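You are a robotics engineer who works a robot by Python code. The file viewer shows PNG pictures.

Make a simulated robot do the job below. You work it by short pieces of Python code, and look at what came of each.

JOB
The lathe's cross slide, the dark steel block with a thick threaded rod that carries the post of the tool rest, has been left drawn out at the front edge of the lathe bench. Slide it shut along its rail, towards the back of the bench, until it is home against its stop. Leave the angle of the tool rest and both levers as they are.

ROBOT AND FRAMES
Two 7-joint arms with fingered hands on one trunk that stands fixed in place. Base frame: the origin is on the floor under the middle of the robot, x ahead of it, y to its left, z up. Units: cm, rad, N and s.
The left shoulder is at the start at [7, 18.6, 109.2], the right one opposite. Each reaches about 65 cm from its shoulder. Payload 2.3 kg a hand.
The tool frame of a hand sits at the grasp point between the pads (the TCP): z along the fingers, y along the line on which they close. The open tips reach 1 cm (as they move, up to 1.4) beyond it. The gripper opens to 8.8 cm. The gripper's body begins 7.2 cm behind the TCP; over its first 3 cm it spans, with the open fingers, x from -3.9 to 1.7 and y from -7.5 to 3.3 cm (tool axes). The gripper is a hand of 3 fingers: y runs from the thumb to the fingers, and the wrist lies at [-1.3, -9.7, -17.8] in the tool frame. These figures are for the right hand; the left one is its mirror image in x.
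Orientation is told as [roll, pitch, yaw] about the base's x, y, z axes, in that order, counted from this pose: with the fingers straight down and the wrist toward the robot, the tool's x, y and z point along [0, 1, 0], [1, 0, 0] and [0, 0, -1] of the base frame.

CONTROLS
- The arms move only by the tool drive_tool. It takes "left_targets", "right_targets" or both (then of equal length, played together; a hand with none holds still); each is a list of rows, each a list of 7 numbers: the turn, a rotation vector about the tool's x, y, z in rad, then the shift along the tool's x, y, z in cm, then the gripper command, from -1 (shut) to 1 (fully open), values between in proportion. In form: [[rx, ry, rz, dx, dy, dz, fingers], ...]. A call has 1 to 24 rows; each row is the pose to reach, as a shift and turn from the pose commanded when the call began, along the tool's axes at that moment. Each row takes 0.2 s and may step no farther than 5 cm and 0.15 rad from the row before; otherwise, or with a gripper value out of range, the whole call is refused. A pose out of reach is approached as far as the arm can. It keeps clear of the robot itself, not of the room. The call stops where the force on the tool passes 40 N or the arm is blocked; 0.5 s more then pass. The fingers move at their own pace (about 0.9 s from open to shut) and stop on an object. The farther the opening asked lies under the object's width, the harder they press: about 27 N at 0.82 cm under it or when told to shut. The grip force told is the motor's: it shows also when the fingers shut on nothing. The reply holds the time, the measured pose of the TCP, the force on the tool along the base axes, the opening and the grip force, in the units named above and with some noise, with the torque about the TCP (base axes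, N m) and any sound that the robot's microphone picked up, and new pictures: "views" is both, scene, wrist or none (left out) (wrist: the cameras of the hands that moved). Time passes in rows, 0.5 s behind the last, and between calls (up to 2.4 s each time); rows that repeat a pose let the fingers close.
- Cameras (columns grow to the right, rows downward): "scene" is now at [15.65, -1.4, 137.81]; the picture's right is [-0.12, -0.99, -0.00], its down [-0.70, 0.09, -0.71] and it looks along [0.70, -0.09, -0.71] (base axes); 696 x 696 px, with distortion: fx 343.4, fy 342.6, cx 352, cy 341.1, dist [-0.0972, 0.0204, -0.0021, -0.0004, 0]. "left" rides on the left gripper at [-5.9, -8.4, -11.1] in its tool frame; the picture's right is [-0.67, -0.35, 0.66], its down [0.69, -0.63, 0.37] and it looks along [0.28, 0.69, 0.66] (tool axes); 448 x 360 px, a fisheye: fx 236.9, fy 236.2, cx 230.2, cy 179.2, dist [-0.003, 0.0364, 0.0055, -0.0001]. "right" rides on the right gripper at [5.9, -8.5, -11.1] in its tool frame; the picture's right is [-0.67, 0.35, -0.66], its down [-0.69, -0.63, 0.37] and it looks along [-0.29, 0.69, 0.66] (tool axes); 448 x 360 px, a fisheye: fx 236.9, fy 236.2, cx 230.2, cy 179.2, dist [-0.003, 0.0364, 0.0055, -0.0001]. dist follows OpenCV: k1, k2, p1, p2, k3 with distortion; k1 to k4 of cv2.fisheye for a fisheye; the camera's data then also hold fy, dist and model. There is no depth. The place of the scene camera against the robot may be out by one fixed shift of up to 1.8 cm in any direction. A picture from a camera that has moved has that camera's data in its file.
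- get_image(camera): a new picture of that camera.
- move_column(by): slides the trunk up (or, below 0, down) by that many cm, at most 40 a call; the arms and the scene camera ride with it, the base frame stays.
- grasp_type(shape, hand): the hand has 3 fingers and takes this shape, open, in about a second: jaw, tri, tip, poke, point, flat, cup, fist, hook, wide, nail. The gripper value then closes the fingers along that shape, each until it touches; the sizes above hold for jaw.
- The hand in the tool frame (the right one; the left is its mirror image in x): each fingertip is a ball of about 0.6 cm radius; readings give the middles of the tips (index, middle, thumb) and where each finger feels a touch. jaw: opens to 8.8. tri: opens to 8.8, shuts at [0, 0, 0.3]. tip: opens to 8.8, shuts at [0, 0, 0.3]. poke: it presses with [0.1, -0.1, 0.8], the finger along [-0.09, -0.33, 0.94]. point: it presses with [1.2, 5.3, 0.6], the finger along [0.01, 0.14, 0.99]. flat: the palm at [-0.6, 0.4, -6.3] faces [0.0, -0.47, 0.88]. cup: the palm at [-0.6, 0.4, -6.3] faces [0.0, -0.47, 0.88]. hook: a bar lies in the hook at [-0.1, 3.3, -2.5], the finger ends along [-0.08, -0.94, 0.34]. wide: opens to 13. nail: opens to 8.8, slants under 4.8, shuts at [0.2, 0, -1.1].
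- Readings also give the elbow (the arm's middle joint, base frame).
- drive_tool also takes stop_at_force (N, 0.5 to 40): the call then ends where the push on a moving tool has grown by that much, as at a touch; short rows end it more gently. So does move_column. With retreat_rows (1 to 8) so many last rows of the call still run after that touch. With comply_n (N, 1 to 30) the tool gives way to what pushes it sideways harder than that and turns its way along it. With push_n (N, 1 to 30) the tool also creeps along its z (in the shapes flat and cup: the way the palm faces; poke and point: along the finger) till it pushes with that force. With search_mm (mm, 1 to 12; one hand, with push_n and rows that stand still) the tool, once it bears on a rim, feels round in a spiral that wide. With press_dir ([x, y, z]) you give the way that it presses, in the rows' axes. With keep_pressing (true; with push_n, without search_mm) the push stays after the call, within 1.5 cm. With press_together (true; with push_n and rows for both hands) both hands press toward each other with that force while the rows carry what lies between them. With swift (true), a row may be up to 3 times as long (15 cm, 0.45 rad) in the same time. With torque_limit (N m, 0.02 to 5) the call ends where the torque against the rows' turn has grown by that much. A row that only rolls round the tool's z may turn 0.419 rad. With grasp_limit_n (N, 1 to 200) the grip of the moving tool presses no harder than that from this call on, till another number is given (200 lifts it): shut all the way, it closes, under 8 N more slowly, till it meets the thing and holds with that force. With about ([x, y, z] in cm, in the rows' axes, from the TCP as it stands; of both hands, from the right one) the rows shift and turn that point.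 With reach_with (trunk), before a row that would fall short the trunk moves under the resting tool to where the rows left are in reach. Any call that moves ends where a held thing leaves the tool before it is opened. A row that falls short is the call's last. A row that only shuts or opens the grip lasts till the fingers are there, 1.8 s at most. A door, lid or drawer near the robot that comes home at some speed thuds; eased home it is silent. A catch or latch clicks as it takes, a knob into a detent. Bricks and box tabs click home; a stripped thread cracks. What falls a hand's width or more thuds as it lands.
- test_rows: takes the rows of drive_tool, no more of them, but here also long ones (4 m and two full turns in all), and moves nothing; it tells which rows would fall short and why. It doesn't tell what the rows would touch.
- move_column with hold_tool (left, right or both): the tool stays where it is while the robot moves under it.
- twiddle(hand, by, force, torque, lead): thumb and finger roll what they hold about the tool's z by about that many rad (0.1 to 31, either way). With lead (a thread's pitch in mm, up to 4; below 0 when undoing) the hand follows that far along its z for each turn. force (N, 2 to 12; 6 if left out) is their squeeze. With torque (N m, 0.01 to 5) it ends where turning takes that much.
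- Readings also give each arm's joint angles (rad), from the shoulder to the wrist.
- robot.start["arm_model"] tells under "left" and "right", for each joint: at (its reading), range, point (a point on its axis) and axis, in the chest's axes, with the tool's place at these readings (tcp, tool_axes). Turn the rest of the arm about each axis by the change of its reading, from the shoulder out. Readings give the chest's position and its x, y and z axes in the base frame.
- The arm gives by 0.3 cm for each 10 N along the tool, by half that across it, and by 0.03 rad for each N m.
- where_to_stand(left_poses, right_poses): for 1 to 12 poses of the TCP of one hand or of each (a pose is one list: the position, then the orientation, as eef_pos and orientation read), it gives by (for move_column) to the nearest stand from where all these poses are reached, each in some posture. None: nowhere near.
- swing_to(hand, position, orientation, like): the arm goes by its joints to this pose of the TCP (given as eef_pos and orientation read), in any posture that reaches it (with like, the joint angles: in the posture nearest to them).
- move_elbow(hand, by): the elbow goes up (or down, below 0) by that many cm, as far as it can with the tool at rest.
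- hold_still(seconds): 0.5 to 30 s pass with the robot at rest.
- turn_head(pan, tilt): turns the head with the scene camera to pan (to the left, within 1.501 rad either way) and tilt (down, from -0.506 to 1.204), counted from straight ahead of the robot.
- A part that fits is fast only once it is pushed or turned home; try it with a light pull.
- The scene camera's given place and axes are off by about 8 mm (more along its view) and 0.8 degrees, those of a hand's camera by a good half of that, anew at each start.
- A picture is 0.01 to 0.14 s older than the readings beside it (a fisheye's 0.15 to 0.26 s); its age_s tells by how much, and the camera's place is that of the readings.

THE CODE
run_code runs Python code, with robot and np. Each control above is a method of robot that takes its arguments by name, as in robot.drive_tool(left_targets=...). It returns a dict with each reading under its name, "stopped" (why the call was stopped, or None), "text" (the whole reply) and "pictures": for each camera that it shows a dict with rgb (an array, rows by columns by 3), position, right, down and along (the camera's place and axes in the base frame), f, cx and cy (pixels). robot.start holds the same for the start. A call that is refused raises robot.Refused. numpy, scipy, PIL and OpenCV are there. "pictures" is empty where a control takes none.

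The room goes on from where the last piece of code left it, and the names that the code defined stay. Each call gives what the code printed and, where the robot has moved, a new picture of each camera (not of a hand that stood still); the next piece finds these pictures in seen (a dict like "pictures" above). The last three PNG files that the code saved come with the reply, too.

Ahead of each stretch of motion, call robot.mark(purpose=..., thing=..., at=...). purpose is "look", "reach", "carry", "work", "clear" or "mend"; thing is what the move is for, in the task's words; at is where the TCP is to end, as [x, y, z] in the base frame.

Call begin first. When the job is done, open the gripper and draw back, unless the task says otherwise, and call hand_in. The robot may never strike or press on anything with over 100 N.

Request:
begin()

```text
The code runs in /workdir/runs/start0.
time: 0.0
left_eef_pos: [42.93, 2.85, 96.56]
left_orientation: [0.002, 0.0, 0.0]
left_contact_force: [-0.6, -0.1, -0.1]
left_torque: [0.0, 0.01, 0.04]
left_gripper_width: 8.76
left_gripper_force: 0.0
left_shape: jaw
left_fingertips: [[-0.51, 4.9, 0.2], [0.91, 5.08, 0.33], [0.02, -5.03, 0.1]]
left_joint angles: [2.461, 0.08, 0.763, 1.861, 1.618, 0.756, -1.485]
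left_elbow: [22.74, 18.96, 125.88]
right_eef_pos: [37.06, -22.47, 96.48]
right_orientation: [0.002, 0.001, 0.001]
right_contact_force: [0.5, 0.2, -0.9]
right_torque: [-0.02, -0.02, 0.0]
right_gripper_width: 8.73
right_gripper_force: 0.0
right_shape: jaw
right_fingertips: [[0.42, 4.96, 0.17], [-0.9, 5.0, 0.34], [0.0, -4.93, 0.21]]
right_joint angles: [2.953, 0.19, -0.173, 2.354, -0.054, 0.066, -0.201]
right_elbow: [13.54, -23.25, 130.62]
trunk travel left (down, up): [-65.0, 19.0]
chest position: [0.41, -0.17, 109.23]
chest axes: [[1.0, -0.0002, -0.0041], [0.0002, 1.0, 0.0012], [0.0041, -0.0012, 1.0]]
head pan, tilt: [-0.122, 0.784]
at 0 s; pictures: scene, right, left
```

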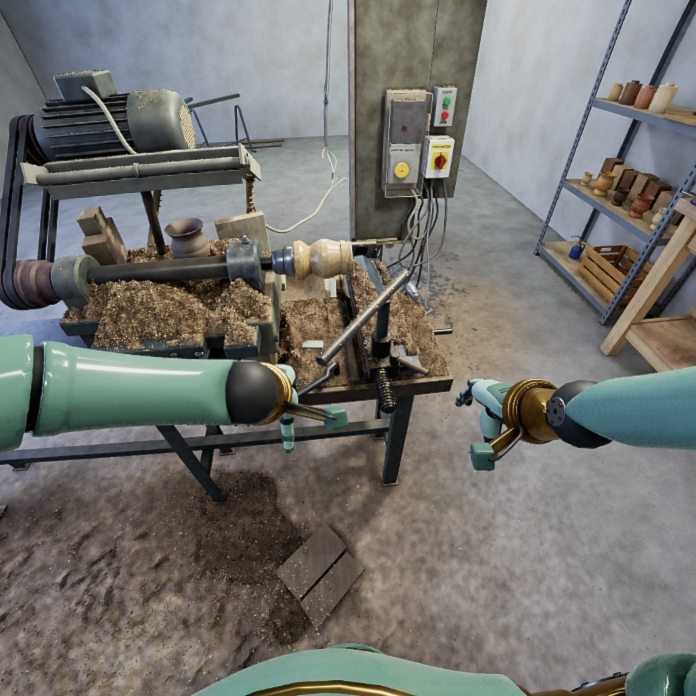

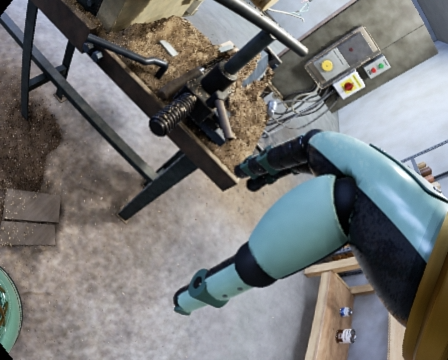

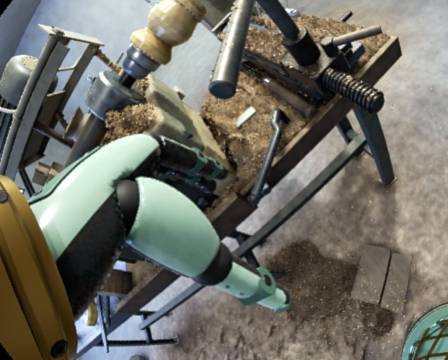

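```python
from PIL import Image
import cv2
P=robot.start['pictures']
for k,v in P.items():
    print(k,{a:b for a,b in v.items() if a!='rgb'})
def crop(p,box,s,name):
    im=Image.fromarray(np.asarray(p['rgb']).astype(np.uint8)).crop(box)
    im=im.resize((im.width*s,im.height*s),Image.BICUBIC); im.save(name)
crop(P['scene'],(280,220,480,440),5,'a.png')
crop(P['right'],(80,0,320,200),4,'b.png')
crop(P['left'],(200,0,420,200),5,'c.png')
print({k:v for k,v in robot.start.items() if k not in('pictures',)})
```

```text
scene {'position': array([ 15.65,  -1.4 , 137.81]), 'right': array([-1.224e-01, -9.925e-01, -6.000e-04]), 'down': array([-0.7034,  0.0872, -0.7054]), 'along': array([ 0.7002, -0.0859, -0.7088]), 'f': 343.4, 'cx': 352.0, 'cy': 341.1, 'fy': 342.6, 'dist': array([-0.0972,  0.0204, -0.0021, -0.0004,  0.    ]), 'model': 'radial', 'age_s': 0.107}
right {'position': array([ 28.58, -16.49, 107.48]), 'right': array([ 0.3487, -0.671 ,  0.6544]), 'down': array([-0.6301, -0.6847, -0.3664]), 'along': array([ 0.6939, -0.2845, -0.6615]), 'f': 236.9, 'cx': 230.2, 'cy': 179.2, 'fy': 236.2, 'dist': array([-0.003 ,  0.0364,  0.0055, -0.0001]), 'model': 'fisheye', 'age_s': 0.161}
left {'position': array([ 34.47,  -3.12, 107.6 ]), 'right': array([-0.3513, -0.6688, -0.6553]), 'down': array([-0.6294,  0.6868, -0.3635]), 'along': array([ 0.6931,  0.2847, -0.6622]), 'f': 236.9, 'cx': 230.2, 'cy': 179.2, 'fy': 236.2, 'dist': array([-0.003 ,  0.0364,  0.0055, -0.0001]), 'model': 'fisheye', 'age_s': 0.208}
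{'stopped': None, 'text': 'time: 0.0\nleft_eef_pos: [42.93, 2.85, 96.56]\nleft_orientation: [0.002, 0.0, 0.0]\nleft_contact_force: [-0.6, -0.1, -0.1]\nleft_torque: [0.0, 0.01, 0.04]\nleft_gripper_width: 8.76\nleft_gripper_force: 0.0\nleft_shape: jaw\nleft_fingertips: [[-0.51, 4.9, 0.2], [0.91, 5.08, 0.33], [0.02, -5.03, 0.1]]\nleft_joint angles: [2.461, 0.08, 0.763, 1.861, 1.618, 0.756, -1.485]\nleft_elbow: [22.74, 18.96, 125.88]\nright_eef_pos: [37.06, -22.47, 96.48]\nright_orientation: [0.002, 0.001, 0.001]\nright_contact_force: [0.5, 0.2, -0.9]\nright_torque: [-0.02, -0.02, 0.0]\nright_gripper_width: 8.73\nright_gripper_force: 0.0\nright_shape: jaw\nright_fingertips: [[0.42, 4.96, 0.17], [-0.9, 5.0, 0.34], [0.0, -4.93, 0.21]]\nright_joint angles: [2.953, 0.19, -0.173, 2.354, -0.054, 0.066, -0.201]\nright_elbow: [13.54, -23.25, 130.62]\ntrunk travel left (down, up): [-65.0, 19.0]\nchest position: [0.41, -0.17, 109.23]\nchest axes: [[1.0, -0.0002, -0.0041], [0.0002, 1.0, 0.0012], [0.0041, -0.0012, 1.0]]\nhead pan, tilt: [-0.122, 0.784]', 'time': 0.0, 'left_eef_pos': [42.93, 2.85, 96.56], 'left_orientation': [0.002, 0.0, 0.0], 'left_contact_force': [-0.6, -0.1, -0.1], 'left_torque': [0.0, 0.01, 0.04], 'left_gripper_width': 8.76, 'left_gripper_force': 0.0, 'left_shape': 'jaw', 'left_fingertips': [[-0.51, 4.9, 0.2], [0.91, 5.08, 0.33], [0.02, -5.03, 0.1]], 'left_joint angles': [2.461, 0.08, 0.763, 1.861, 1.618, 0.756, -1.485], 'left_elbow': [22.74, 18.96, 125.88], 'right_eef_pos': [37.06, -22.47, 96.48], 'right_orientation': [0.002, 0.001, 0.001], 'right_contact_force': [0.5, 0.2, -0.9], 'right_torque': [-0.02, -0.02, 0.0], 'right_gripper_width': 8.73, 'right_gripper_force': 0.0, 'right_shape': 'jaw', 'right_fingertips': [[0.42, 4.96, 0.17], [-0.9, 5.0, 0.34], [0.0, -4.93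, 0.21]], 'right_joint angles': [2.953, 0.19, -0.173, 2.354, -0.054, 0.066, -0.201], 'right_elbow': [13.54, -23.25, 130.62], 'trunk travel left (down, up)': [-65.0, 19.0], 'chest position': [0.41, -0.17, 109.23], 'chest axes': [[1.0, -0.0002, -0.0041], [0.0002, 1.0, 0.0012], [0.0041, -0.0012, 1.0]], 'head pan, tilt': [-0.122, 0.784], 'arm_model': {'left': {'at': [2.46091, 0.07959, 0.76236, 1.86035, 1.61792, 0.75503, -1.48475], 'range': [[-1.15192, 2.96706], [-0.40143, 2.56563], [-2.56563, 2.56563], [0.03491, 2.51327], [-2.86234, 2.86234], [-2.00713, 2.00713], [-3.00197, 3.00197]], 'point': [[6.55, 13.35, -0.02], [6.55, 18.72, -0.02], [10.83, 19.27, 5.31], [22.21, 18.97, 16.82], [26.65, 14.08, 14.12], [32.32, 4.27, 5.3], [35.66, 4.26, 0.93]], 'axis': [[0.0, -1.0, 0.0012], [-0.7798, 0.0007, 0.6261], [-0.6241, -0.0805, -0.7772], [0.5026, 0.7203, -0.4781], [-0.3952, 0.6833, 0.6139], [0.7917, -0.0855, 0.6049], [-0.6071, 0.0007, 0.7947]], 'slides': [False, False, False, False, False, False, False], 'tcp': [42.13, 2.98, -12.42], 'tool_axes': [[0.0002, 1.0, -0.0008], [1.0, -0.0001, 0.0066], [0.0066, -0.0008, -1.0]]}, 'right': {'at': [2.9531, 0.18954, -0.17296, 2.35427, -0.05445, 0.06632, -0.20141], 'range': [[-1.15192, 2.96706], [-0.40143, 2.56563], [-2.56563, 2.56563], [0.03491, 2.51327], [-2.86234, 2.86234], [-2.00713, 2.00713], [-3.00197, 3.00197]], 'point': [[6.55, -13.09, 0.01], [6.55, -18.47, 0.02], [7.78, -19.75, 6.65], [12.89, -23.14, 21.63], [18.49, -23.64, 17.23], [26.46, -23.46, 5.28], [29.8, -23.47, 0.92]], 'axis': [[0.0, -1.0, 0.0012], [0.983, -0.0002, -0.1834], [0.1801, -0.1874, 0.9656], [0.2032, 0.9676, 0.1498], [0.5547, 0.0123, -0.832], [-0.159, -0.9799, -0.1205], [0.6076, -0.0009, -0.7942]], 'slides': [False, False, False, False, False, False, False], 'tcp': [36.28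, -22.22, -12.43], 'tool_axes': [[0.0001, 1.0, -0.001], [1.0, -0.0001, 0.0073], [0.0073, -0.001, -1.0]]}}}
at 0 s; pictures: a.png, b.png, c.png
```

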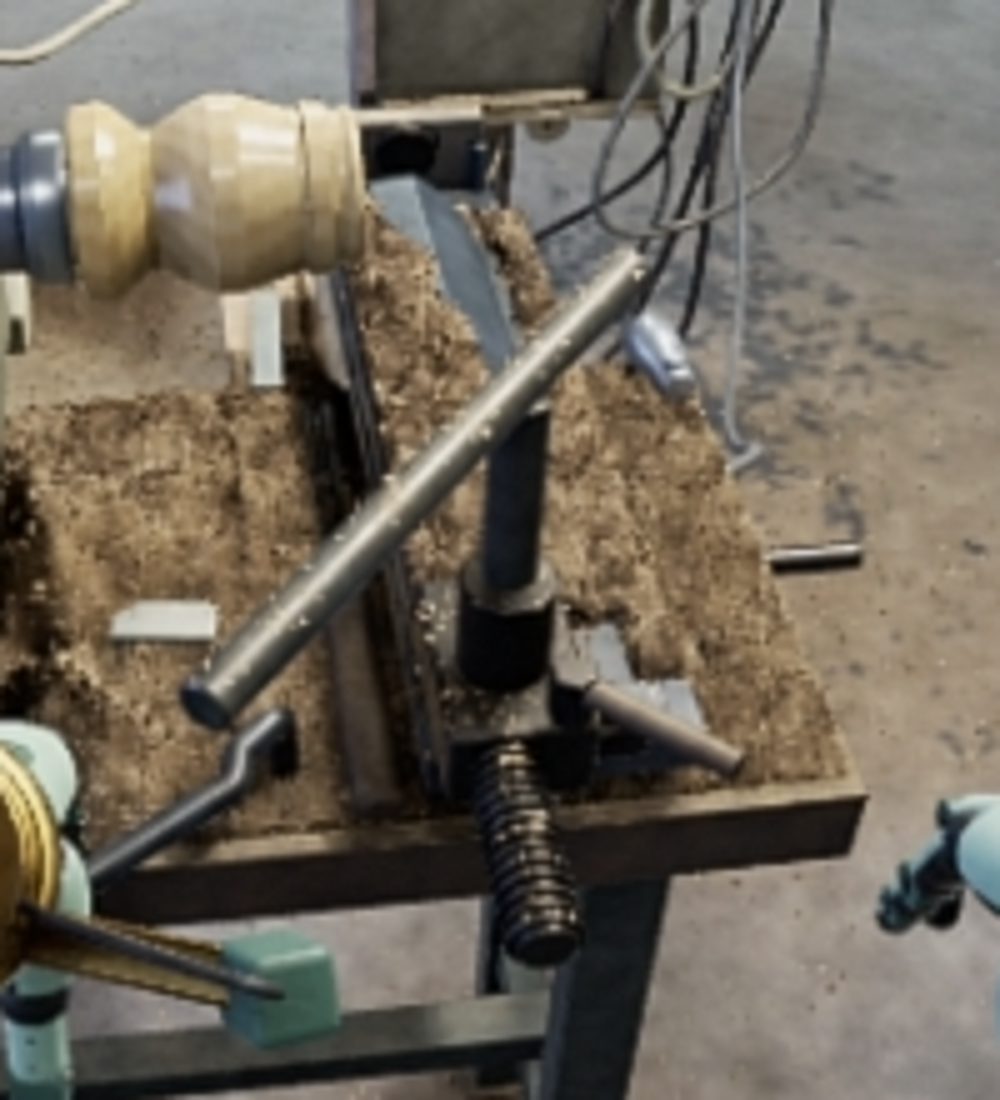

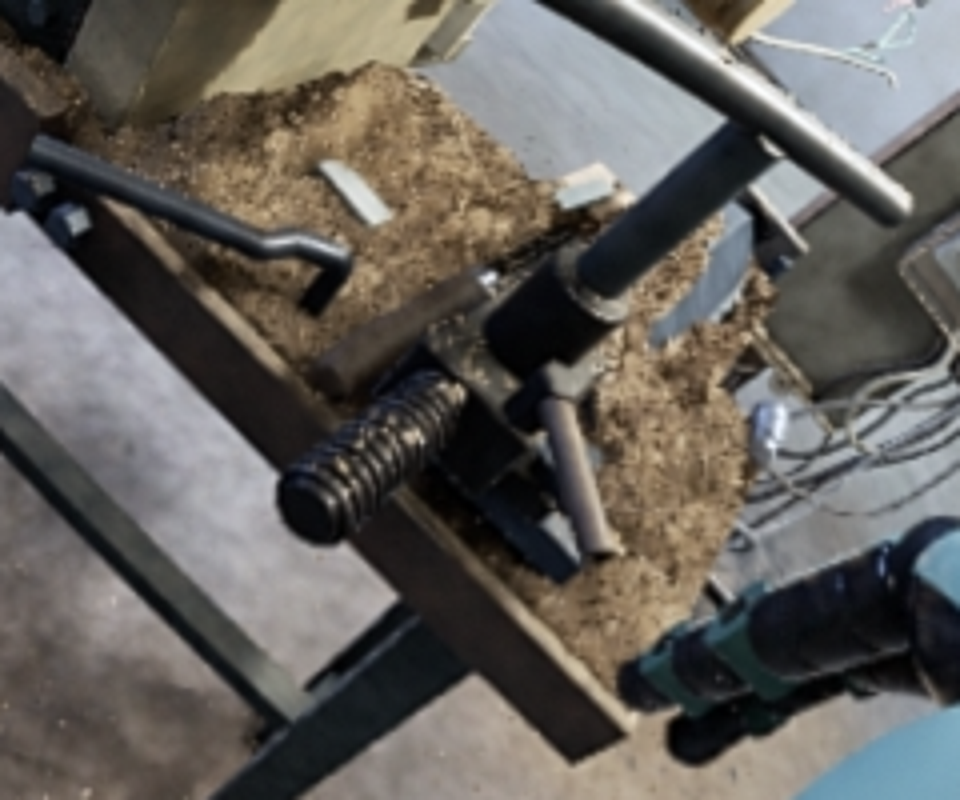

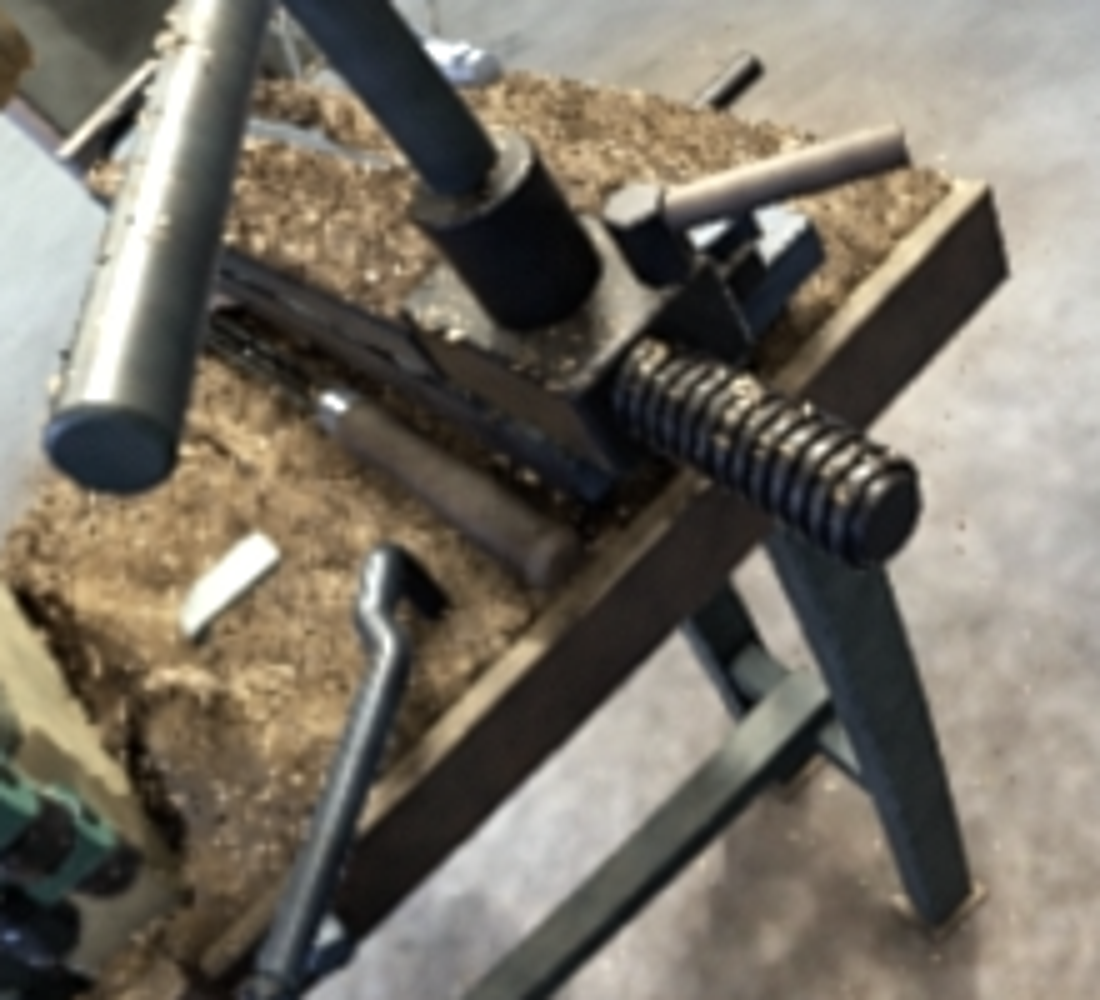

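```python
def ray(p,uv):
    K=np.array([[p['f'],0,p['cx']],[0,p['fy'],p['cy']],[0,0,1.]])
    pt=np.array([[uv]],float)
    if p['model']=='fisheye': n=cv2.fisheye.undistortPoints(pt,K,np.array(p['dist'],float))[0,0]
    else: n=cv2.undistortPoints(pt,K,np.array(p['dist'],float))[0,0]
    d=n[0]*np.array(p['right'])+n[1]*np.array(p['down'])+np.array(p['along'])
    return np.array(p['position'],float),d/np.linalg.norm(d)
def proj(p,X):
    X=np.atleast_2d(X)-np.array(p['position']); c=X@np.array([p['right'],p['down'],p['along']]).T
    K=np.array([[p['f'],0,p['cx']],[0,p['fy'],p['cy']],[0,0,1.]])
    if p['model']=='fisheye': return cv2.fisheye.projectPoints(c[None].astype(float),np.zeros(3),np.zeros(3),K,np.array(p['dist'],float))[0].reshape(-1,2)
    return cv2.projectPoints(c.astype(float),np.zeros(3),np.zeros(3),K,np.array(p['dist'],float))[0].reshape(-1,2)
def tri(obs):
    A=np.zeros((3,3));b=np.zeros(3);rs=[ray(p,uv) for p,uv in obs]
    for o,d in rs:
        M=np.eye(3)-np.outer(d,d);A+=M;b+=M@o
    X=np.linalg.solve(A,b)
    return X.round(2),[round(float(np.linalg.norm(np.cross(X-o,d))),2) for o,d in rs]
S=lambda x,y:(P['scene'],(280+x/5-.5,220+y/5-.5))
R_=lambda x,y:(P['right'],(80+x/4-.5,y/4-.5))
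L=lambda x,y:(P['left'],(200+x/5-.5,y/5-.5))
pts={'rod end':[S(542,946),R_(307,508),L(888,517)],
'rod base':[S(510,768),R_(440,398),L(640,385)],
'bench corner top':[S(866,793),R_(627,735),L(990,186)],
'bench corner bot':[S(851,853),R_(572,763),L(1008,274)],
'lever end':[S(737,765),R_(603,555),L(905,147)],
'lever hub':[S(572,668),R_(570,378),L(635,203)],
'rest near end':[S(203,707),L(108,450)],
'rest far end':[S(632,262),R_(900,207)],
'collar top':[S(508,580),R_(590,285),L(472,178)],
'block top front left':[S(452,741),R_(425,345),L(575,396)],
'handle end':[S(378,803),R_(335,380),L(555,560)],
'lever2 bend':[S(280,720),R_(343,260),L(385,560)],
}
for k,v in pts.items(): print(k,tri(v), tri(v[-2:]))
```

```text
rod end (array([ 49.91, -13.27,  84.52]), [1.01, 0.43, 0.64]) (array([ 49.63, -13.75,  84.8 ]), [0.14, 0.14])
rod base (array([ 58.66, -13.31,  84.66]), [0.71, 0.33, 0.4]) (array([ 58.72, -13.67,  84.73]), [0.09, 0.09])
bench corner top (array([ 59.8 , -30.05,  78.46]), [0.68, 0.54, 0.27]) (array([ 60.42, -30.9 ,  77.76]), [0.17, 0.17])
bench corner bot (array([ 59.89, -30.14,  74.18]), [0.55, 0.44, 0.29]) (array([ 60.61, -30.94,  73.39]), [0.17, 0.17])
lever end (array([ 54.21, -21.14,  88.48]), [0.91, 0.59, 0.35]) (array([ 54.39, -21.77,  88.24]), [0.07, 0.07])
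lever hub (array([ 59.36, -16.03,  89.09]), [1.08, 0.53, 0.58]) (array([ 59.08, -16.53,  89.24]), [0.08, 0.08])
rest near end (array([49.87, -1.67, 99.66]), [0.85, 0.85]) (array([49.87, -1.67, 99.66]), [0.85, 0.85])
rest far end (array([ 70.59, -19.37, 100.34]), [0.66, 0.66]) (array([ 70.59, -19.37, 100.34]), [0.66, 0.66])
collar top (array([ 62.89, -13.94,  90.76]), [0.97, 0.38, 0.62]) (array([ 62.37, -14.37,  91.03]), [0.1, 0.1])
block top front left (array([ 59.37, -11.36,  85.55]), [0.99, 0.33, 0.7]) (array([ 58.74, -11.82,  86.05]), [0.15, 0.15])
handle end (array([62.72, -8.74, 77.99]), [0.9, 0.23, 0.7]) (array([61.95, -9.21, 78.81]), [0.17, 0.17])
lever2 bend (array([65.67, -4.67, 80.92]), [0.84, 0.19, 0.66]) (array([64.7 , -5.21, 81.81]), [0.11, 0.11])
at 0 s; pictures: none, as the robot has not moved
```

```python
from scipy.spatial.transform import Rotation as Rot
def onz(ob,z):
    o,d=ray(*ob); return (o+d*(z-o[2])/d[2]).round(2)
print('front edge, left cam',[onz(L(*q),77.8) for q in [(990,186),(800,392),(560,632),(360,838)]])
print('front edge, right cam',[onz(R_(*q),77.8) for q in [(627,735),(400,490),(300,400),(110,215)]])
print('front edge, scene',[onz(S(*q),77.8) for q in [(866,793),(600,821),(400,842),(130,872)]])
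print('rail, scene',[onz(S(*q),81) for q in [(432,780),(405,620),(375,470),(335,280)]])
print('rail, left',[onz(L(*q),81) for q in [(600,480),(480,415),(350,320),(225,250)]])
print('work',tri([(P['scene'],(326,258)),(P['left'],(175,18))]))
R0=np.array([[0,1,0],[1,0,0],[0,0,-1.]]).T
def Rof(o): return Rot.from_euler('xyz',o).as_matrix()@R0
def rows_to(p0,o0,wps):
    A=Rof(o0); out=[]
    for p,o,g in wps:
        out.append(list(Rot.from_matrix(A.T@Rof(o)).as_rotvec())+list(A.T@(np.array(p)-p0))+[g])
    return [[float(x) for x in r] for r in out]
p0=np.array(robot.start['right_eef_pos']);o0=robot.start['right_orientation']
for th in (40,50,60,70):
    o=[0,-np.radians(th),0]
    w=[([x,-13.6,84.6],o,-1) for x in (45,49,53,57,60,62,64,66,68,70)]
    print(th,robot.test_rows(right_targets=rows_to(p0,o0,w))['text'])
    print(robot.where_to_stand(right_poses=[[45,-13.6,84.6]+o,[66,-13.6,84.6]+o]))
```

```text
front edge, left cam [array([ 60.6 , -31.03,  77.8 ]), array([ 60.44, -19.58,  77.8 ]), array([60.69, -7.62, 77.8 ]), array([60.53,  2.03, 77.8 ])]
front edge, right cam [array([ 60.13, -30.78,  77.8 ]), array([ 60.75, -14.99,  77.8 ]), array([60.2 , -8.79, 77.8 ]), array([59.83,  4.27, 77.8 ])]
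front edge, scene [array([ 60.46, -29.68,  77.8 ]), array([ 60.48, -17.43,  77.8 ]), array([60.44, -8.53, 77.8 ]), array([60.24,  3.19, 77.8 ])]
rail, scene [array([61.15, -9.95, 81.  ]), array([ 70.75, -10.14,  81.  ]), array([ 81.52, -10.13,  81.  ]), array([98.59, -9.99, 81.  ])]
rail, left [array([ 61.09, -11.82,  81.  ]), array([ 67.61, -11.59,  81.  ]), array([ 78.38, -12.48,  81.  ]), array([ 92.37, -12.99,  81.  ])]
work (array([ 73.65,  -4.68, 102.32]), [1.2, 1.2])
40 right hand would fall short: row 9, 10 (row 9: the arm is stretched; short by 1.4 cm and 0.0 rad; the last pose is in reach with the trunk moved by -15.0 cm; with reach_with the robot looks for a place from which the rows are in reach)
right fingertips at the last pose, as now bent (base frame): [[73.8, -13.0, 87.7], [73.9, -14.4, 87.6], [66.1, -13.5, 81.4]]
{'stopped': None, 'text': 'by: -20.0', 'by': -20.0, 'pictures': {}}
50 right hand would fall short: row 9, 10 (row 9: the arm is stretched; short by 1.9 cm and 0.0 rad; the last pose is in reach with the trunk moved by -15.0 cm; with reach_with the robot looks for a place from which the rows are in reach)
right fingertips at the last pose, as now bent (base frame): [[73.2, -13.0, 88.3], [73.4, -14.4, 88.3], [66.8, -13.5, 80.8]]
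{'stopped': None, 'text': 'by: -20.0', 'by': -20.0, 'pictures': {}}
60 right hand would fall short: row 1, 8, 9, 10 (row 1: joint 4 at its end (1 is at the shoulder); short by 12.0 cm and 0.75 rad; the last pose is in reach with the trunk moved by -15.0 cm; with reach_with the robot looks for a place from which the rows are in reach)
right fingertips at the last pose, as now bent (base frame): [[72.5, -13.0, 88.8], [72.7, -14.4, 88.8], [67.5, -13.5, 80.3]]
{'stopped': None, 'text': 'by: -20.0', 'by': -20.0, 'pictures': {}}
70 right hand would fall short: row 1, 6, 7, 8, 9, 10 (row 1: joint 4 at its end (1 is at the shoulder); short by 13.0 cm and 0.96 rad; the last pose is in reach with the trunk moved by -20.0 cm; with reach_with the robot looks for a place from which the rows are in reach)
right fingertips at the last pose, as now bent (base frame): [[71.8, -13.0, 89.2], [71.9, -14.4, 89.3], [68.3, -13.5, 79.9]]
{'stopped': None, 'text': 'by: -30.0', 'by': -30.0, 'pictures': {}}
at 0 s; pictures: scene
```

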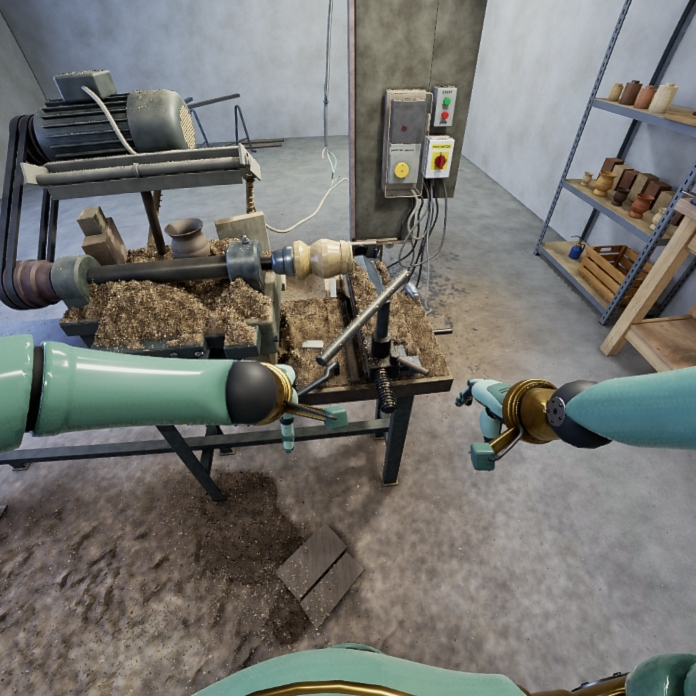

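```python
th=np.radians(50); oP=[0,-th,0]
p1=np.array([46.0,-13.5,84.4]); 
N=11; w=[]
c1=np.array([41.,-18,89]); c2=np.array([41.5,-13.5,84.4])
for i in range(1,N+1):
    t=i/N; s=0.5*t+0.5*(3*t*t-2*t**3)
    p=(1-s)**3*p0+3*(1-s)**2*s*c1+3*(1-s)*s*s*c2+s**3*p1
    w.append((p,[0,-th*s,0],-1))
rows=rows_to(p0,o0,w)
t=robot.test_rows(right_targets=rows); print(t['text'])
if 'fall short' not in t['text'] or 'no row' in t['text']:
    robot.mark(purpose='reach',thing="cross slide's threaded rod",at=p1.tolist())
    r=robot.drive_tool(right_targets=rows,views='both'); print(r['text'])
```

```text
every row is in reach
right fingertips at the last pose, as now bent (base frame): [[49.2, -12.9, 88.0], [49.4, -14.3, 88.1], [42.8, -13.4, 80.5]]
time: 2.9
left_eef_pos: [42.95, 2.7, 96.52]
left_orientation: [0.002, 0.002, 0.0]
left_contact_force: [-0.8, -1.3, 0.0]
left_torque: [-0.02, 0.02, 0.01]
left_gripper_width: 8.76
left_gripper_force: 0.1
left_shape: jaw
left_fingertips: [[-0.51, 4.9, 0.2], [0.91, 5.08, 0.33], [0.02, -5.03, 0.1]]
left_joint angles: [2.464, 0.08, 0.764, 1.864, 1.62, 0.757, -1.484]
left_elbow: [22.74, 18.96, 125.88]
right_eef_pos: [45.93, -13.44, 84.38]
right_orientation: [0.003, -0.873, -0.004]
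right_contact_force: [0.5, -0.7, 0.0]
right_torque: [-0.04, 0.03, 0.02]
right_gripper_width: 0.88
right_gripper_force: 0.0
right_shape: jaw
right_fingertips: [[0.52, 0.71, 0.39], [-0.95, 1.06, 0.3], [-0.08, -1.47, 0.34]]
right_joint angles: [1.672, -0.052, 0.14, 1.976, 0.077, 1.836, -0.11]
right_elbow: [29.91, -17.32, 109.05]
right joints allow a turn about the tool's z of: [5.236, -1.745]
trunk travel left (down, up): [-65.0, 19.0]
chest position: [0.5, -0.05, 109.21]
chest axes: [[1.0, 0.0, -0.005], [0.0, 1.0, 0.0004], [0.005, -0.0004, 1.0]]
head pan, tilt: [-0.122, 0.784]
at 3 s; pictures: scene, right
```

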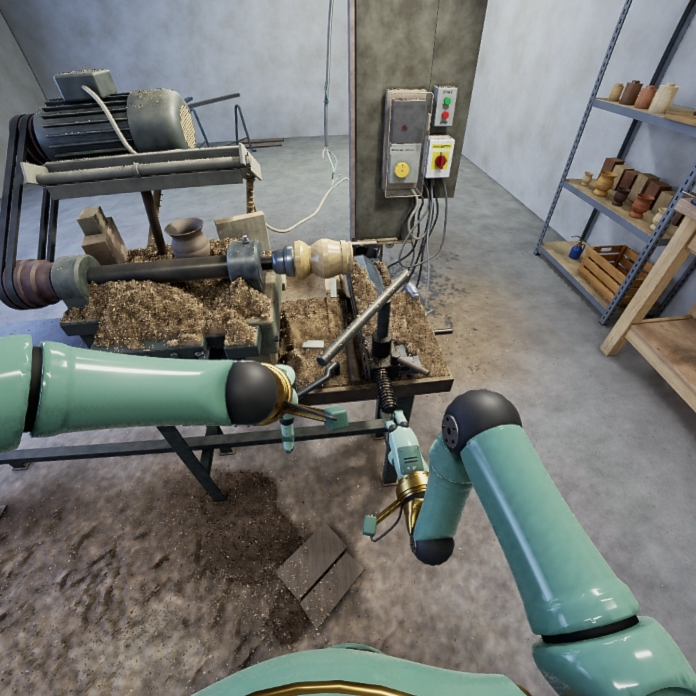

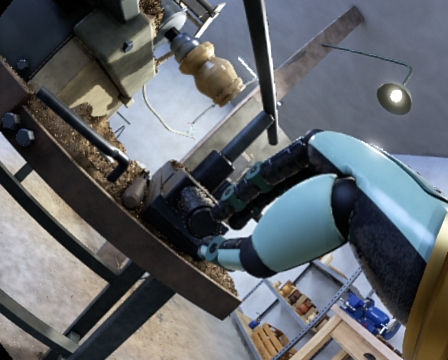

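```python
g=robot.get_image(camera='left'); pl=g['pictures']['left']; print(g['text'])
pr=seen['right']; ps=seen['scene']
crop(pl,(310,40,448,180),7,'a.png')
crop(pr,(130,140,290,300),6,'b.png')
crop(ps,(350,340,440,450),8,'c.png')
A=Rof(r['right_orientation']); tips=np.array(r['right_eef_pos'])+np.array(r['right_fingertips'])@A.T
print(tips)
E=np.array([49.63,-13.75,84.8])
print('left',(proj(pl,np.vstack([tips,E]))+.5-[310,40])*7)
print('right',(proj(pr,np.vstack([tips,E]))+.5-[130,140])*6)
print('scene',(proj(ps,np.vstack([tips,E]))+.5-[350,340])*8)
```

```text
taken
[[ 46.68592009 -12.92185187  84.6744611 ]
 [ 46.83933962 -14.3927407   84.99764603]
 [ 45.2458806  -13.51624378  83.03498419]]
left [[582.75140103 582.16945423]
 [630.58249531 501.68967678]
 [685.38356705 660.854243  ]
 [477.52517666 455.14772726]]
right [[532.40777777 435.90193041]
 [637.31941798 493.62145597]
 [495.21848094 624.14529645]
 [529.74930938 411.52626019]]
scene [[370.27804727 673.35117869]
 [435.21278948 652.24152618]
 [402.68558027 764.46066745]
 [379.72862602 555.56426405]]
at 3 s; pictures: a.png, b.png, c.png
```

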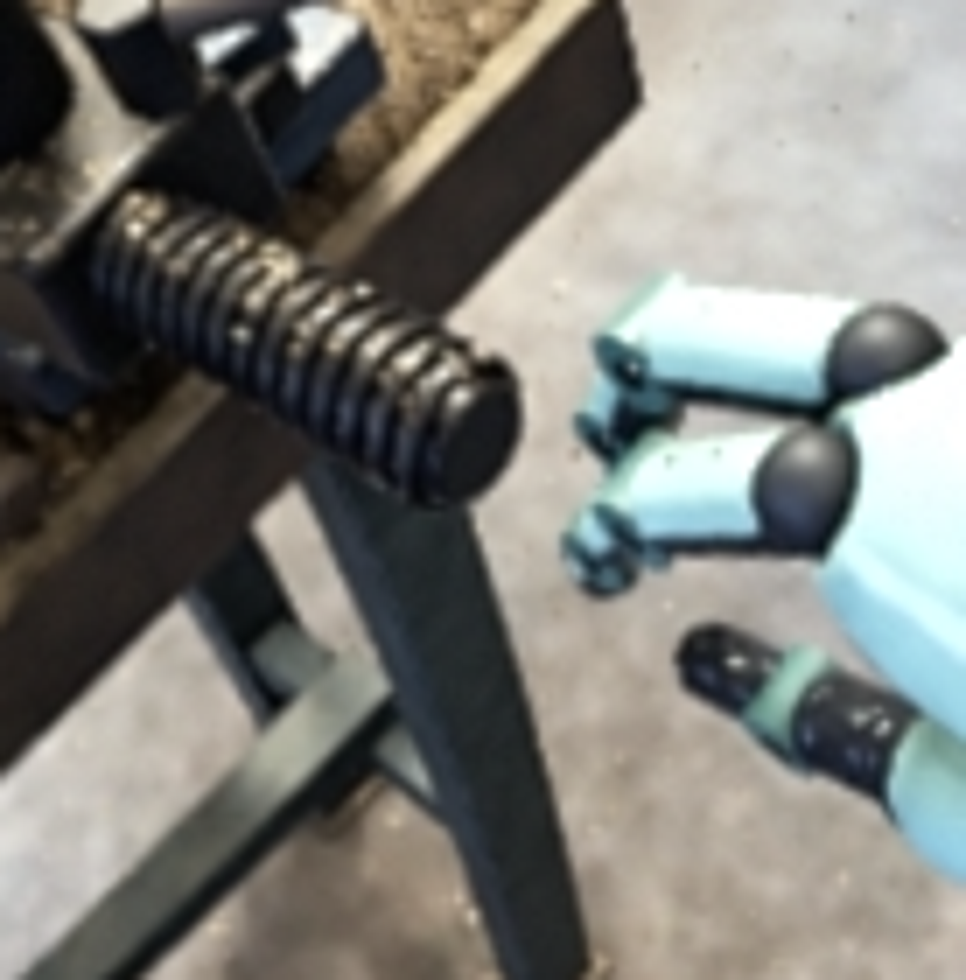

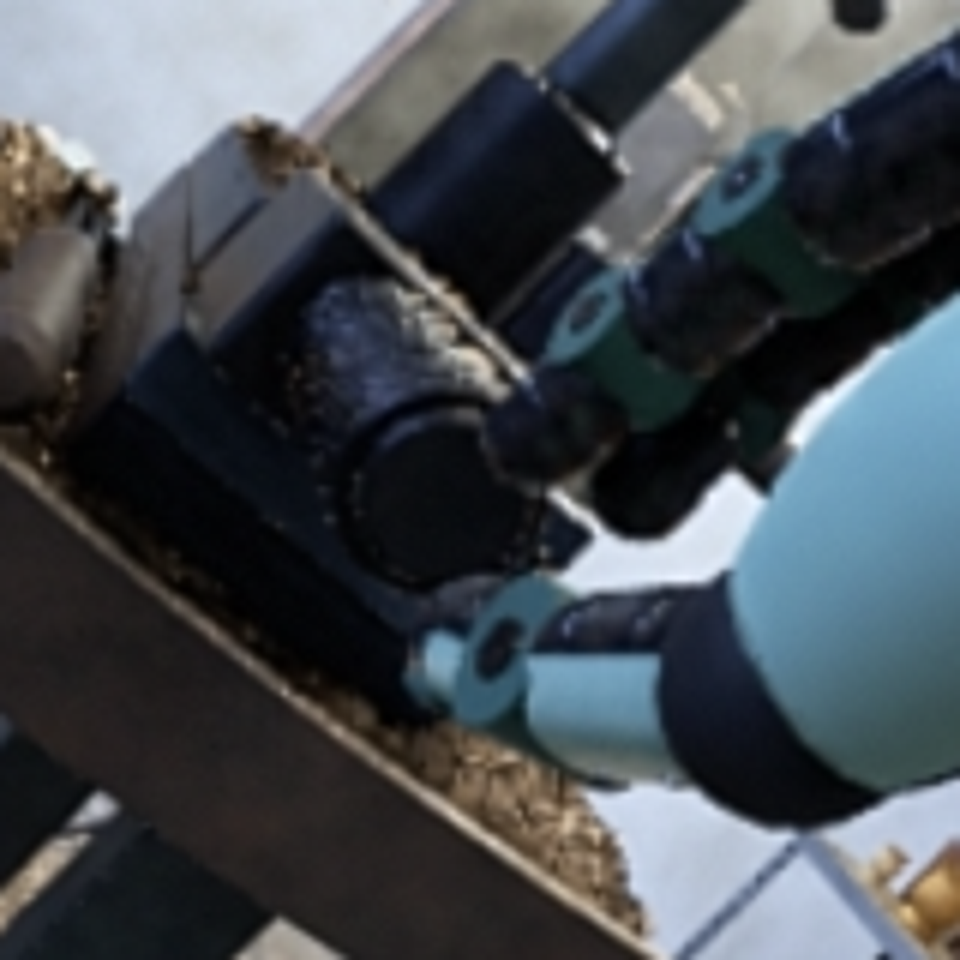

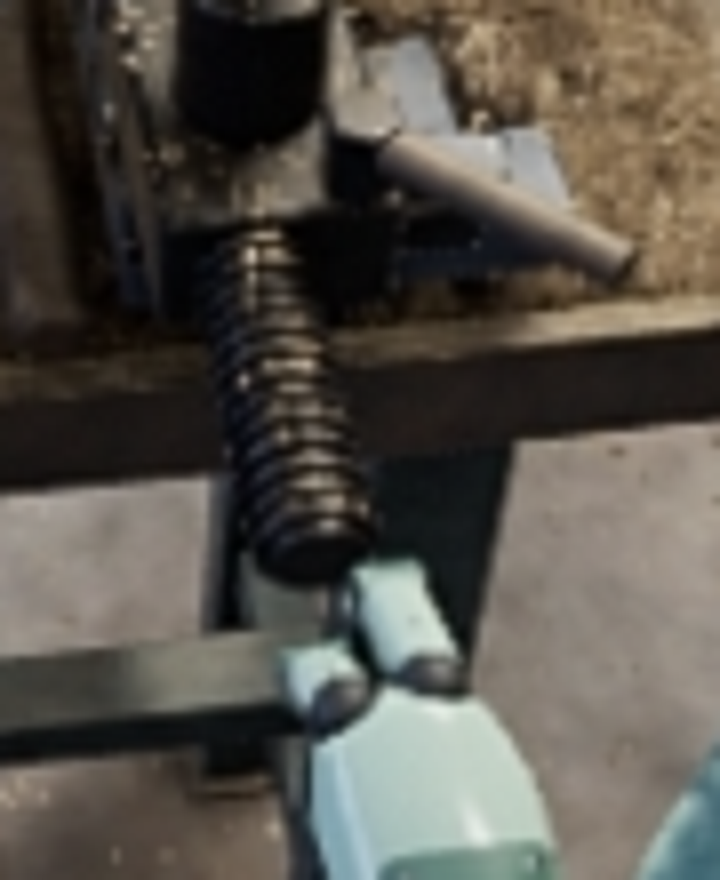

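```python
oR=(pr,(130+443/6-.5,140+497/6-.5)); oL=(pl,(310+478/7-.5,40+440/7-.5)); oS=(ps,(350+312/8-.5,340+558/8-.5))
print(tri([oR,oL]),tri([oR,R_(307,508)]),tri([oR,oL,R_(307,508)]),tri([oR,oS]))
print({a:b for a,b in pr.items() if a!='rgb'})
print('thumb',tri([(pr,(130+480/6-.5,140+630/6-.5)),(pl,(310+715/7-.5,40+660/7-.5))]))
print('index',tri([(pr,(130+540/6-.5,140+437/6-.5)),(pl,(310+610/7-.5,40+560/7-.5))]))
print('block tfl',tri([(pr,(130+368/6-.5,140+210/6-.5)),L(575,396)]))
print('collar top',tri([(pr,(130+565/6-.5,140+112/6-.5)),L(472,178)]))
print('bench corner',tri([(pr,(242,302)),L(990,186)]))
print('rest far',tri([(pr,(274,141)),R_(900,207)]))
print('work',tri([(pr,(218,80)),(P['left'],(175,18))]))
```

```text
(array([ 51.01, -14.49,  83.11]), [0.29, 0.29]) (array([ 50.69, -13.79,  83.22]), [0.3, 0.3]) (array([ 50.6 , -14.05,  83.42]), [0.32, 0.55, 0.49]) (array([ 50.57, -13.25,  83.14]), [0.75, 0.75])
{'position': array([32.05, -7.5 , 85.1 ]), 'right': array([-0.2818, -0.6697,  0.687 ]), 'down': array([-0.126 , -0.684 , -0.7185]), 'along': array([ 0.9511, -0.2891,  0.1085]), 'f': 236.9, 'cx': 230.2, 'cy': 179.2, 'fy': 236.2, 'dist': array([-0.003 ,  0.0364,  0.0055, -0.0001]), 'model': 'fisheye', 'age_s': 0.173}
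thumb (array([ 44.97, -13.59,  82.98]), [0.26, 0.26])
index (array([ 46.59, -13.21,  84.78]), [0.24, 0.24])
block tfl (array([ 59.77, -12.1 ,  85.33]), [0.09, 0.09])
collar top (array([ 63.87, -14.67,  90.22]), [0.3, 0.3])
bench corner (array([ 62.38, -32.79,  75.81]), [0.1, 0.1])
rest far (array([ 71.28, -20.22, 100.41]), [0.21, 0.21])
work (array([ 75.57,  -5.62, 101.87]), [0.39, 0.39])
at 3 s; pictures: none, as the robot has not moved
```

```python
from scipy.optimize import least_squares
r2=lambda x,y:(pr,(130+x/6-.5,140+y/6-.5))
l2=lambda x,y:(pl,(310+x/7-.5,40+y/7-.5))
obs={k:list(v) for k,v in pts.items() if k not in('handle end','lever2 bend')}
obs['rod end']+= [oR,oL,oS]
obs['block top front left']+=[r2(368,210)]
obs['collar top']+=[r2(565,112)]
obs['bench corner top']+=[(pr,(242,302))]
obs['bench corner bot']+=[(pr,(222,320))]
obs['rest far end']+=[(pr,(274,141))]
known=[(tips[0],r2(540,437)),(tips[1],r2(645,485)),(tips[2],l2(715,660))]
def cid(p):
    if p['model']!='fisheye': return 0
    return 1 if (p is pr or p is P['right']) else 2
def adj(p,c):
    M=np.array([p['right'],p['down'],p['along']]).T
    M2=M@Rot.from_rotvec(c[3:]).as_matrix()
    q=dict(p); q['position']=np.array(p['position'])+M@c[:3]; q['right'],q['down'],q['along']=M2.T; return q
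keys=list(obs)
def res(x):
    C=x[:18].reshape(3,6); X=x[18:].reshape(-1,3); out=[]
    for k,Xi in zip(keys,X):
        for p,uv in obs[k]: out+=list((proj(adj(p,C[cid(p)]),Xi)[0]-uv)/0.8)
    for Xi,(p,uv) in known: out+=list((proj(adj(p,C[cid(p)]),Xi)[0]-uv)/1.5)
    out+=list(C[0]/([.8]*3+[.01]*3))+list(C[1]/([.35]*3+[.006]*3))+list(C[2]/([.35]*3+[.006]*3))
    return np.array(out)
x0=np.r_[np.zeros(18),np.concatenate([tri(obs[k])[0] for k in keys])]
s=least_squares(res,x0,loss='soft_l1')
print(s.x[:18].reshape(3,6).round(3)); 
for k,Xi in zip(keys,s.x[18:].reshape(-1,3)): print(k,Xi.round(2))
print(np.round(res(s.x),1))
```

```text
[[ 1.772e+00  1.450e-01  1.400e-01  5.000e-03 -4.000e-03 -0.000e+00]
 [-1.430e-01  1.050e-01  8.700e-01 -3.000e-03  5.000e-03  1.000e-03]
 [-3.800e-02 -1.900e-02  5.920e-01 -1.000e-03  2.000e-03  4.000e-03]]
rod end [ 50.92 -14.17  83.12]
rod base [ 59.86 -14.01  83.48]
bench corner top [ 61.8  -31.88  76.16]
bench corner bot [ 61.94 -31.92  71.62]
lever end [ 55.47 -22.28  87.1 ]
lever hub [ 60.49 -16.91  88.  ]
rest near end [49.84 -2.38 99.54]
rest far end [ 70.96 -20.43  99.92]
collar top [ 63.84 -14.66  89.94]
block top front left [ 59.68 -12.06  85.15]
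[ 0.6  0.3  1.2  1.1 -0.1  0.6  0.2 -0.5 -0.9  1.9  0.5 -0.2 -2.6 -1.6
 -0.1  0.1  1.4 -0.1 -0.3  0.2  0.8  0.2  0.2  0.3 -0.2 -0.2 -1.4 -0.5
  0.5  0.5  0.5  0.2 -0.  -0.   0.   0.4 -0.8  0.4 -0.7 -1.   0.8  0.2
 -1.1  0.3 -0.9 -0.5 -0.2  0.   0.1 -0.1  0.2 -0.2 -0.3  0.6 -0.1 -0.6
 -0.3  0.1  0.4 -1.   0.1  0.5  0.3  0.6  0.8  0.4  0.7 -1.5  1.6 -0.5
 -2.1 -0.3 -0.5 -0.4  0.2  1.  -0.7 -1.   2.2  0.2  0.2  0.5 -0.4 -0.
 -0.4  0.3  2.5 -0.5  0.8  0.2 -0.1 -0.1  1.7 -0.2  0.3  0.7]
at 3 s; pictures: none, as the robot has not moved
```

```python
pc=p1.copy()
w=[([47.0,-13.7,83.4],oP,-1),([48.0,-13.85,82.7],oP,-1),([48.8,-13.9,82.55],oP,-1)]+[([x,-13.9,82.55],oP,-1) for x in np.arange(49.3,54.4,0.5)]
robot.mark(purpose='work',thing='cross slide',at=[float(v) for v in w[-1][0]])
r=robot.drive_tool(right_targets=rows_to(pc,oP,w),stop_at_force=20,views='both'); print(r['text'])
pl2=robot.get_image(camera='left')['pictures']['left']
crop(pl2,(200,0,448,200),4,'a.png'); crop(r['pictures']['right'],(130,140,290,300),6,'b.png')
```

```text
time: 7.0
left_eef_pos: [42.71, 3.11, 96.62]
left_orientation: [0.0, -0.002, 0.0]
left_contact_force: [-0.8, 0.5, -0.6]
left_torque: [-0.04, -0.01, -0.01]
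left_gripper_width: 8.76
left_gripper_force: 0.1
left_shape: jaw
left_fingertips: [[-0.51, 4.9, 0.2], [0.91, 5.08, 0.33], [0.02, -5.03, 0.1]]
left_joint angles: [2.449, 0.079, 0.761, 1.843, 1.623, 0.756, -1.501]
left_elbow: [22.93, 18.7, 125.92]
right_eef_pos: [53.6, -13.65, 82.72]
right_orientation: [-0.001, -0.872, -0.001]
right_contact_force: [-14.7, 2.4, 3.5]
right_torque: [-0.01, 0.04, 0.02]
right_gripper_width: 0.03
right_gripper_force: 4.9
right_shape: jaw
right_fingertips: [[0.51, -0.25, 0.19], [-0.88, -0.61, -0.07], [-0.12, 0.37, 0.01]]
right_joint angles: [1.592, -0.04, 0.11, 1.504, 0.049, 1.431, -0.112]
right_elbow: [29.84, -17.36, 107.42]
right joints allow a turn about the tool's z of: [5.411, -3.316]
trunk travel left (down, up): [-65.0, 19.0]
chest position: [-0.09, 0.19, 109.26]
chest axes: [[1.0, 0.0001, 0.0012], [-0.0001, 1.0, -0.0011], [-0.0012, 0.0011, 1.0]]
head pan, tilt: [-0.122, 0.784]
at 7 s; pictures: scene, right, a.png, b.png
```

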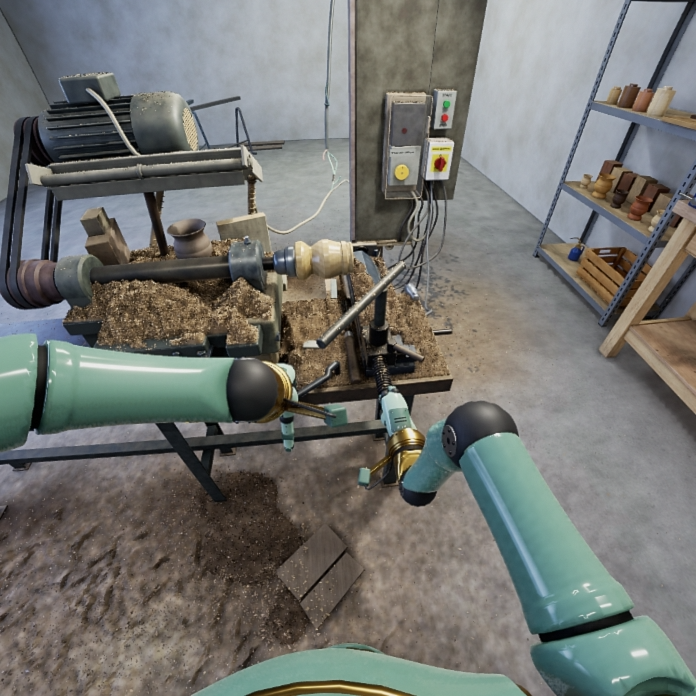

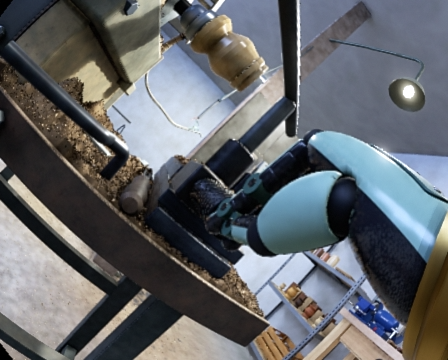

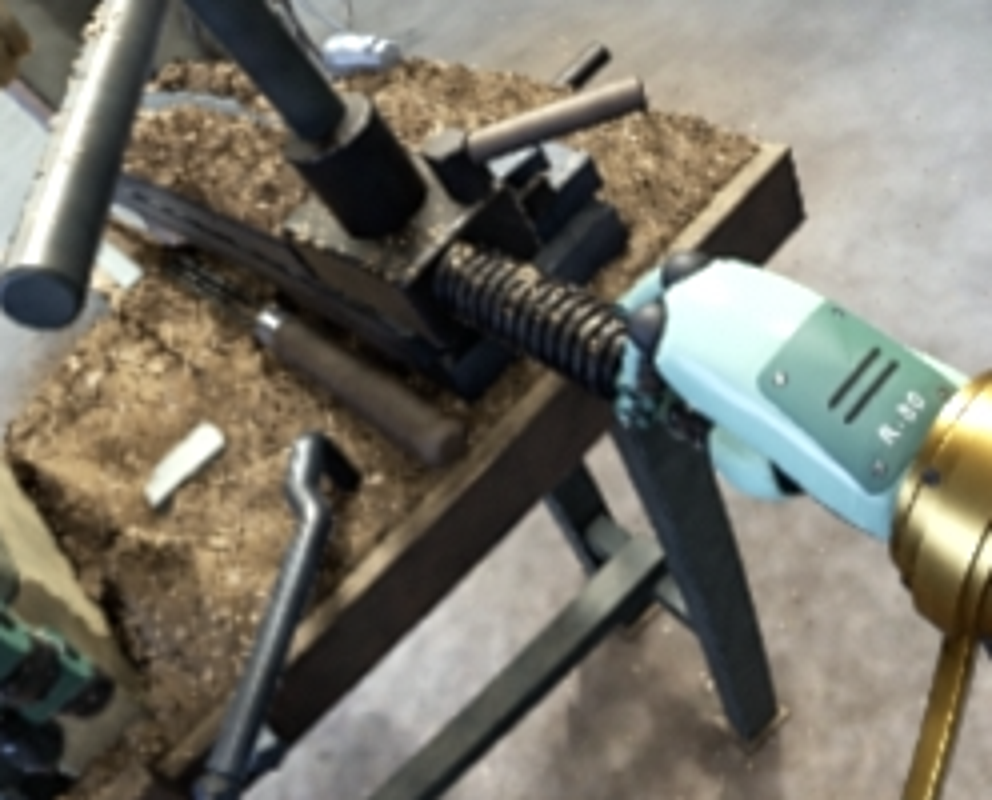

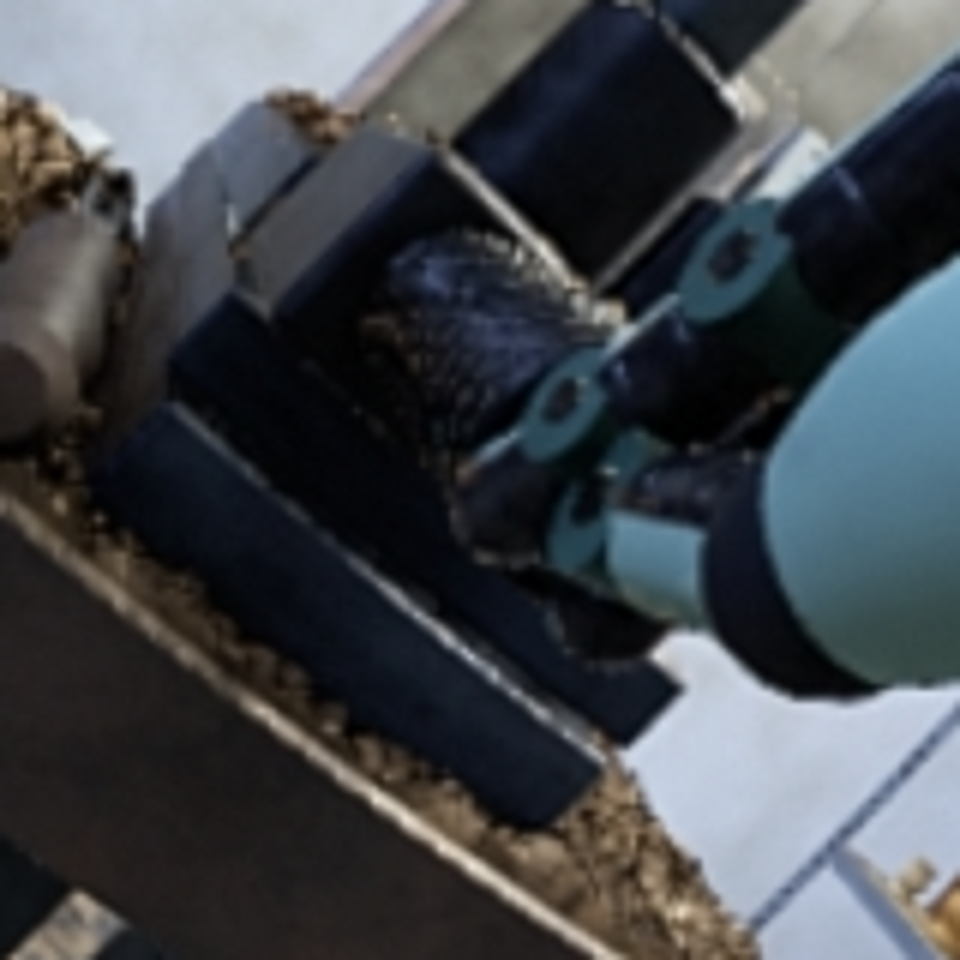

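```python
pc=np.array(w[-1][0],float); print(pc)
w=[([pc[0]+0.4*i,-13.9,82.55],oP,-1) for i in range(1,25)]
rows=rows_to(pc,oP,w); t=robot.test_rows(right_targets=rows); print(t['text'])
robot.mark(purpose='work',thing='cross slide',at=[float(v) for v in w[-1][0]])
r=robot.drive_tool(right_targets=rows,stop_at_force=12,views='both'); print(r['stopped']); print(r['text'])
pl3=robot.get_image(camera='left')['pictures']['left']
crop(pl3,(170,0,418,200),4,'a.png'); crop(r['pictures']['right'],(110,120,310,320),5,'b.png'); crop(r['pictures']['scene'],(280,220,480,440),5,'c.png')
```

```text
[ 54.3  -13.9   82.55]
every row is in reach
right fingertips at the last pose, as now bent (base frame): [[63.8, -13.3, 82.2], [63.4, -14.7, 82.2], [64.0, -14.0, 82.8]]
stopped in row 10 (right hand): the force on the tool changed by as much as was asked; the commanded pose now lies on the row's line, as far along as the tool got
time: 9.5
left_eef_pos: [42.77, 3.04, 96.54]
left_orientation: [0.002, -0.002, 0.0]
left_contact_force: [0.1, -0.2, 0.3]
left_torque: [0.01, -0.01, 0.0]
left_gripper_width: 8.76
left_gripper_force: 0.1
left_shape: jaw
left_fingertips: [[-0.51, 4.9, 0.2], [0.91, 5.08, 0.33], [0.02, -5.03, 0.1]]
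left_joint angles: [2.449, 0.08, 0.761, 1.845, 1.623, 0.756, -1.499]
left_elbow: [22.93, 18.7, 125.92]
right_eef_pos: [56.23, -13.73, 82.57]
right_orientation: [0.002, -0.86, -0.004]
right_contact_force: [-13.2, 0.5, -0.3]
right_torque: [0.0, 0.0, -0.03]
right_gripper_width: 0.03
right_gripper_force: 5.4
right_shape: jaw
right_fingertips: [[0.51, -0.25, 0.19], [-0.91, -0.7, -0.2], [-0.22, 0.31, -0.04]]
right_joint angles: [1.564, -0.042, 0.108, 1.353, 0.052, 1.3, -0.119]
right_elbow: [30.01, -17.32, 106.72]
right joints allow a turn about the tool's z of: [6.283, -3.491]
trunk travel left (down, up): [-65.0, 19.0]
chest position: [-0.11, 0.02, 109.26]
chest axes: [[1.0, 0.0002, 0.0006], [-0.0002, 1.0, -0.0003], [-0.0006, 0.0003, 1.0]]
head pan, tilt: [-0.122, 0.784]
stopped in row 10 (right hand): the force on the tool changed by as much as was asked; the commanded pose now lies on the row's line, as far along as the tool got
at 9 s; pictures: scene, right, a.png, b.png, c.png
```

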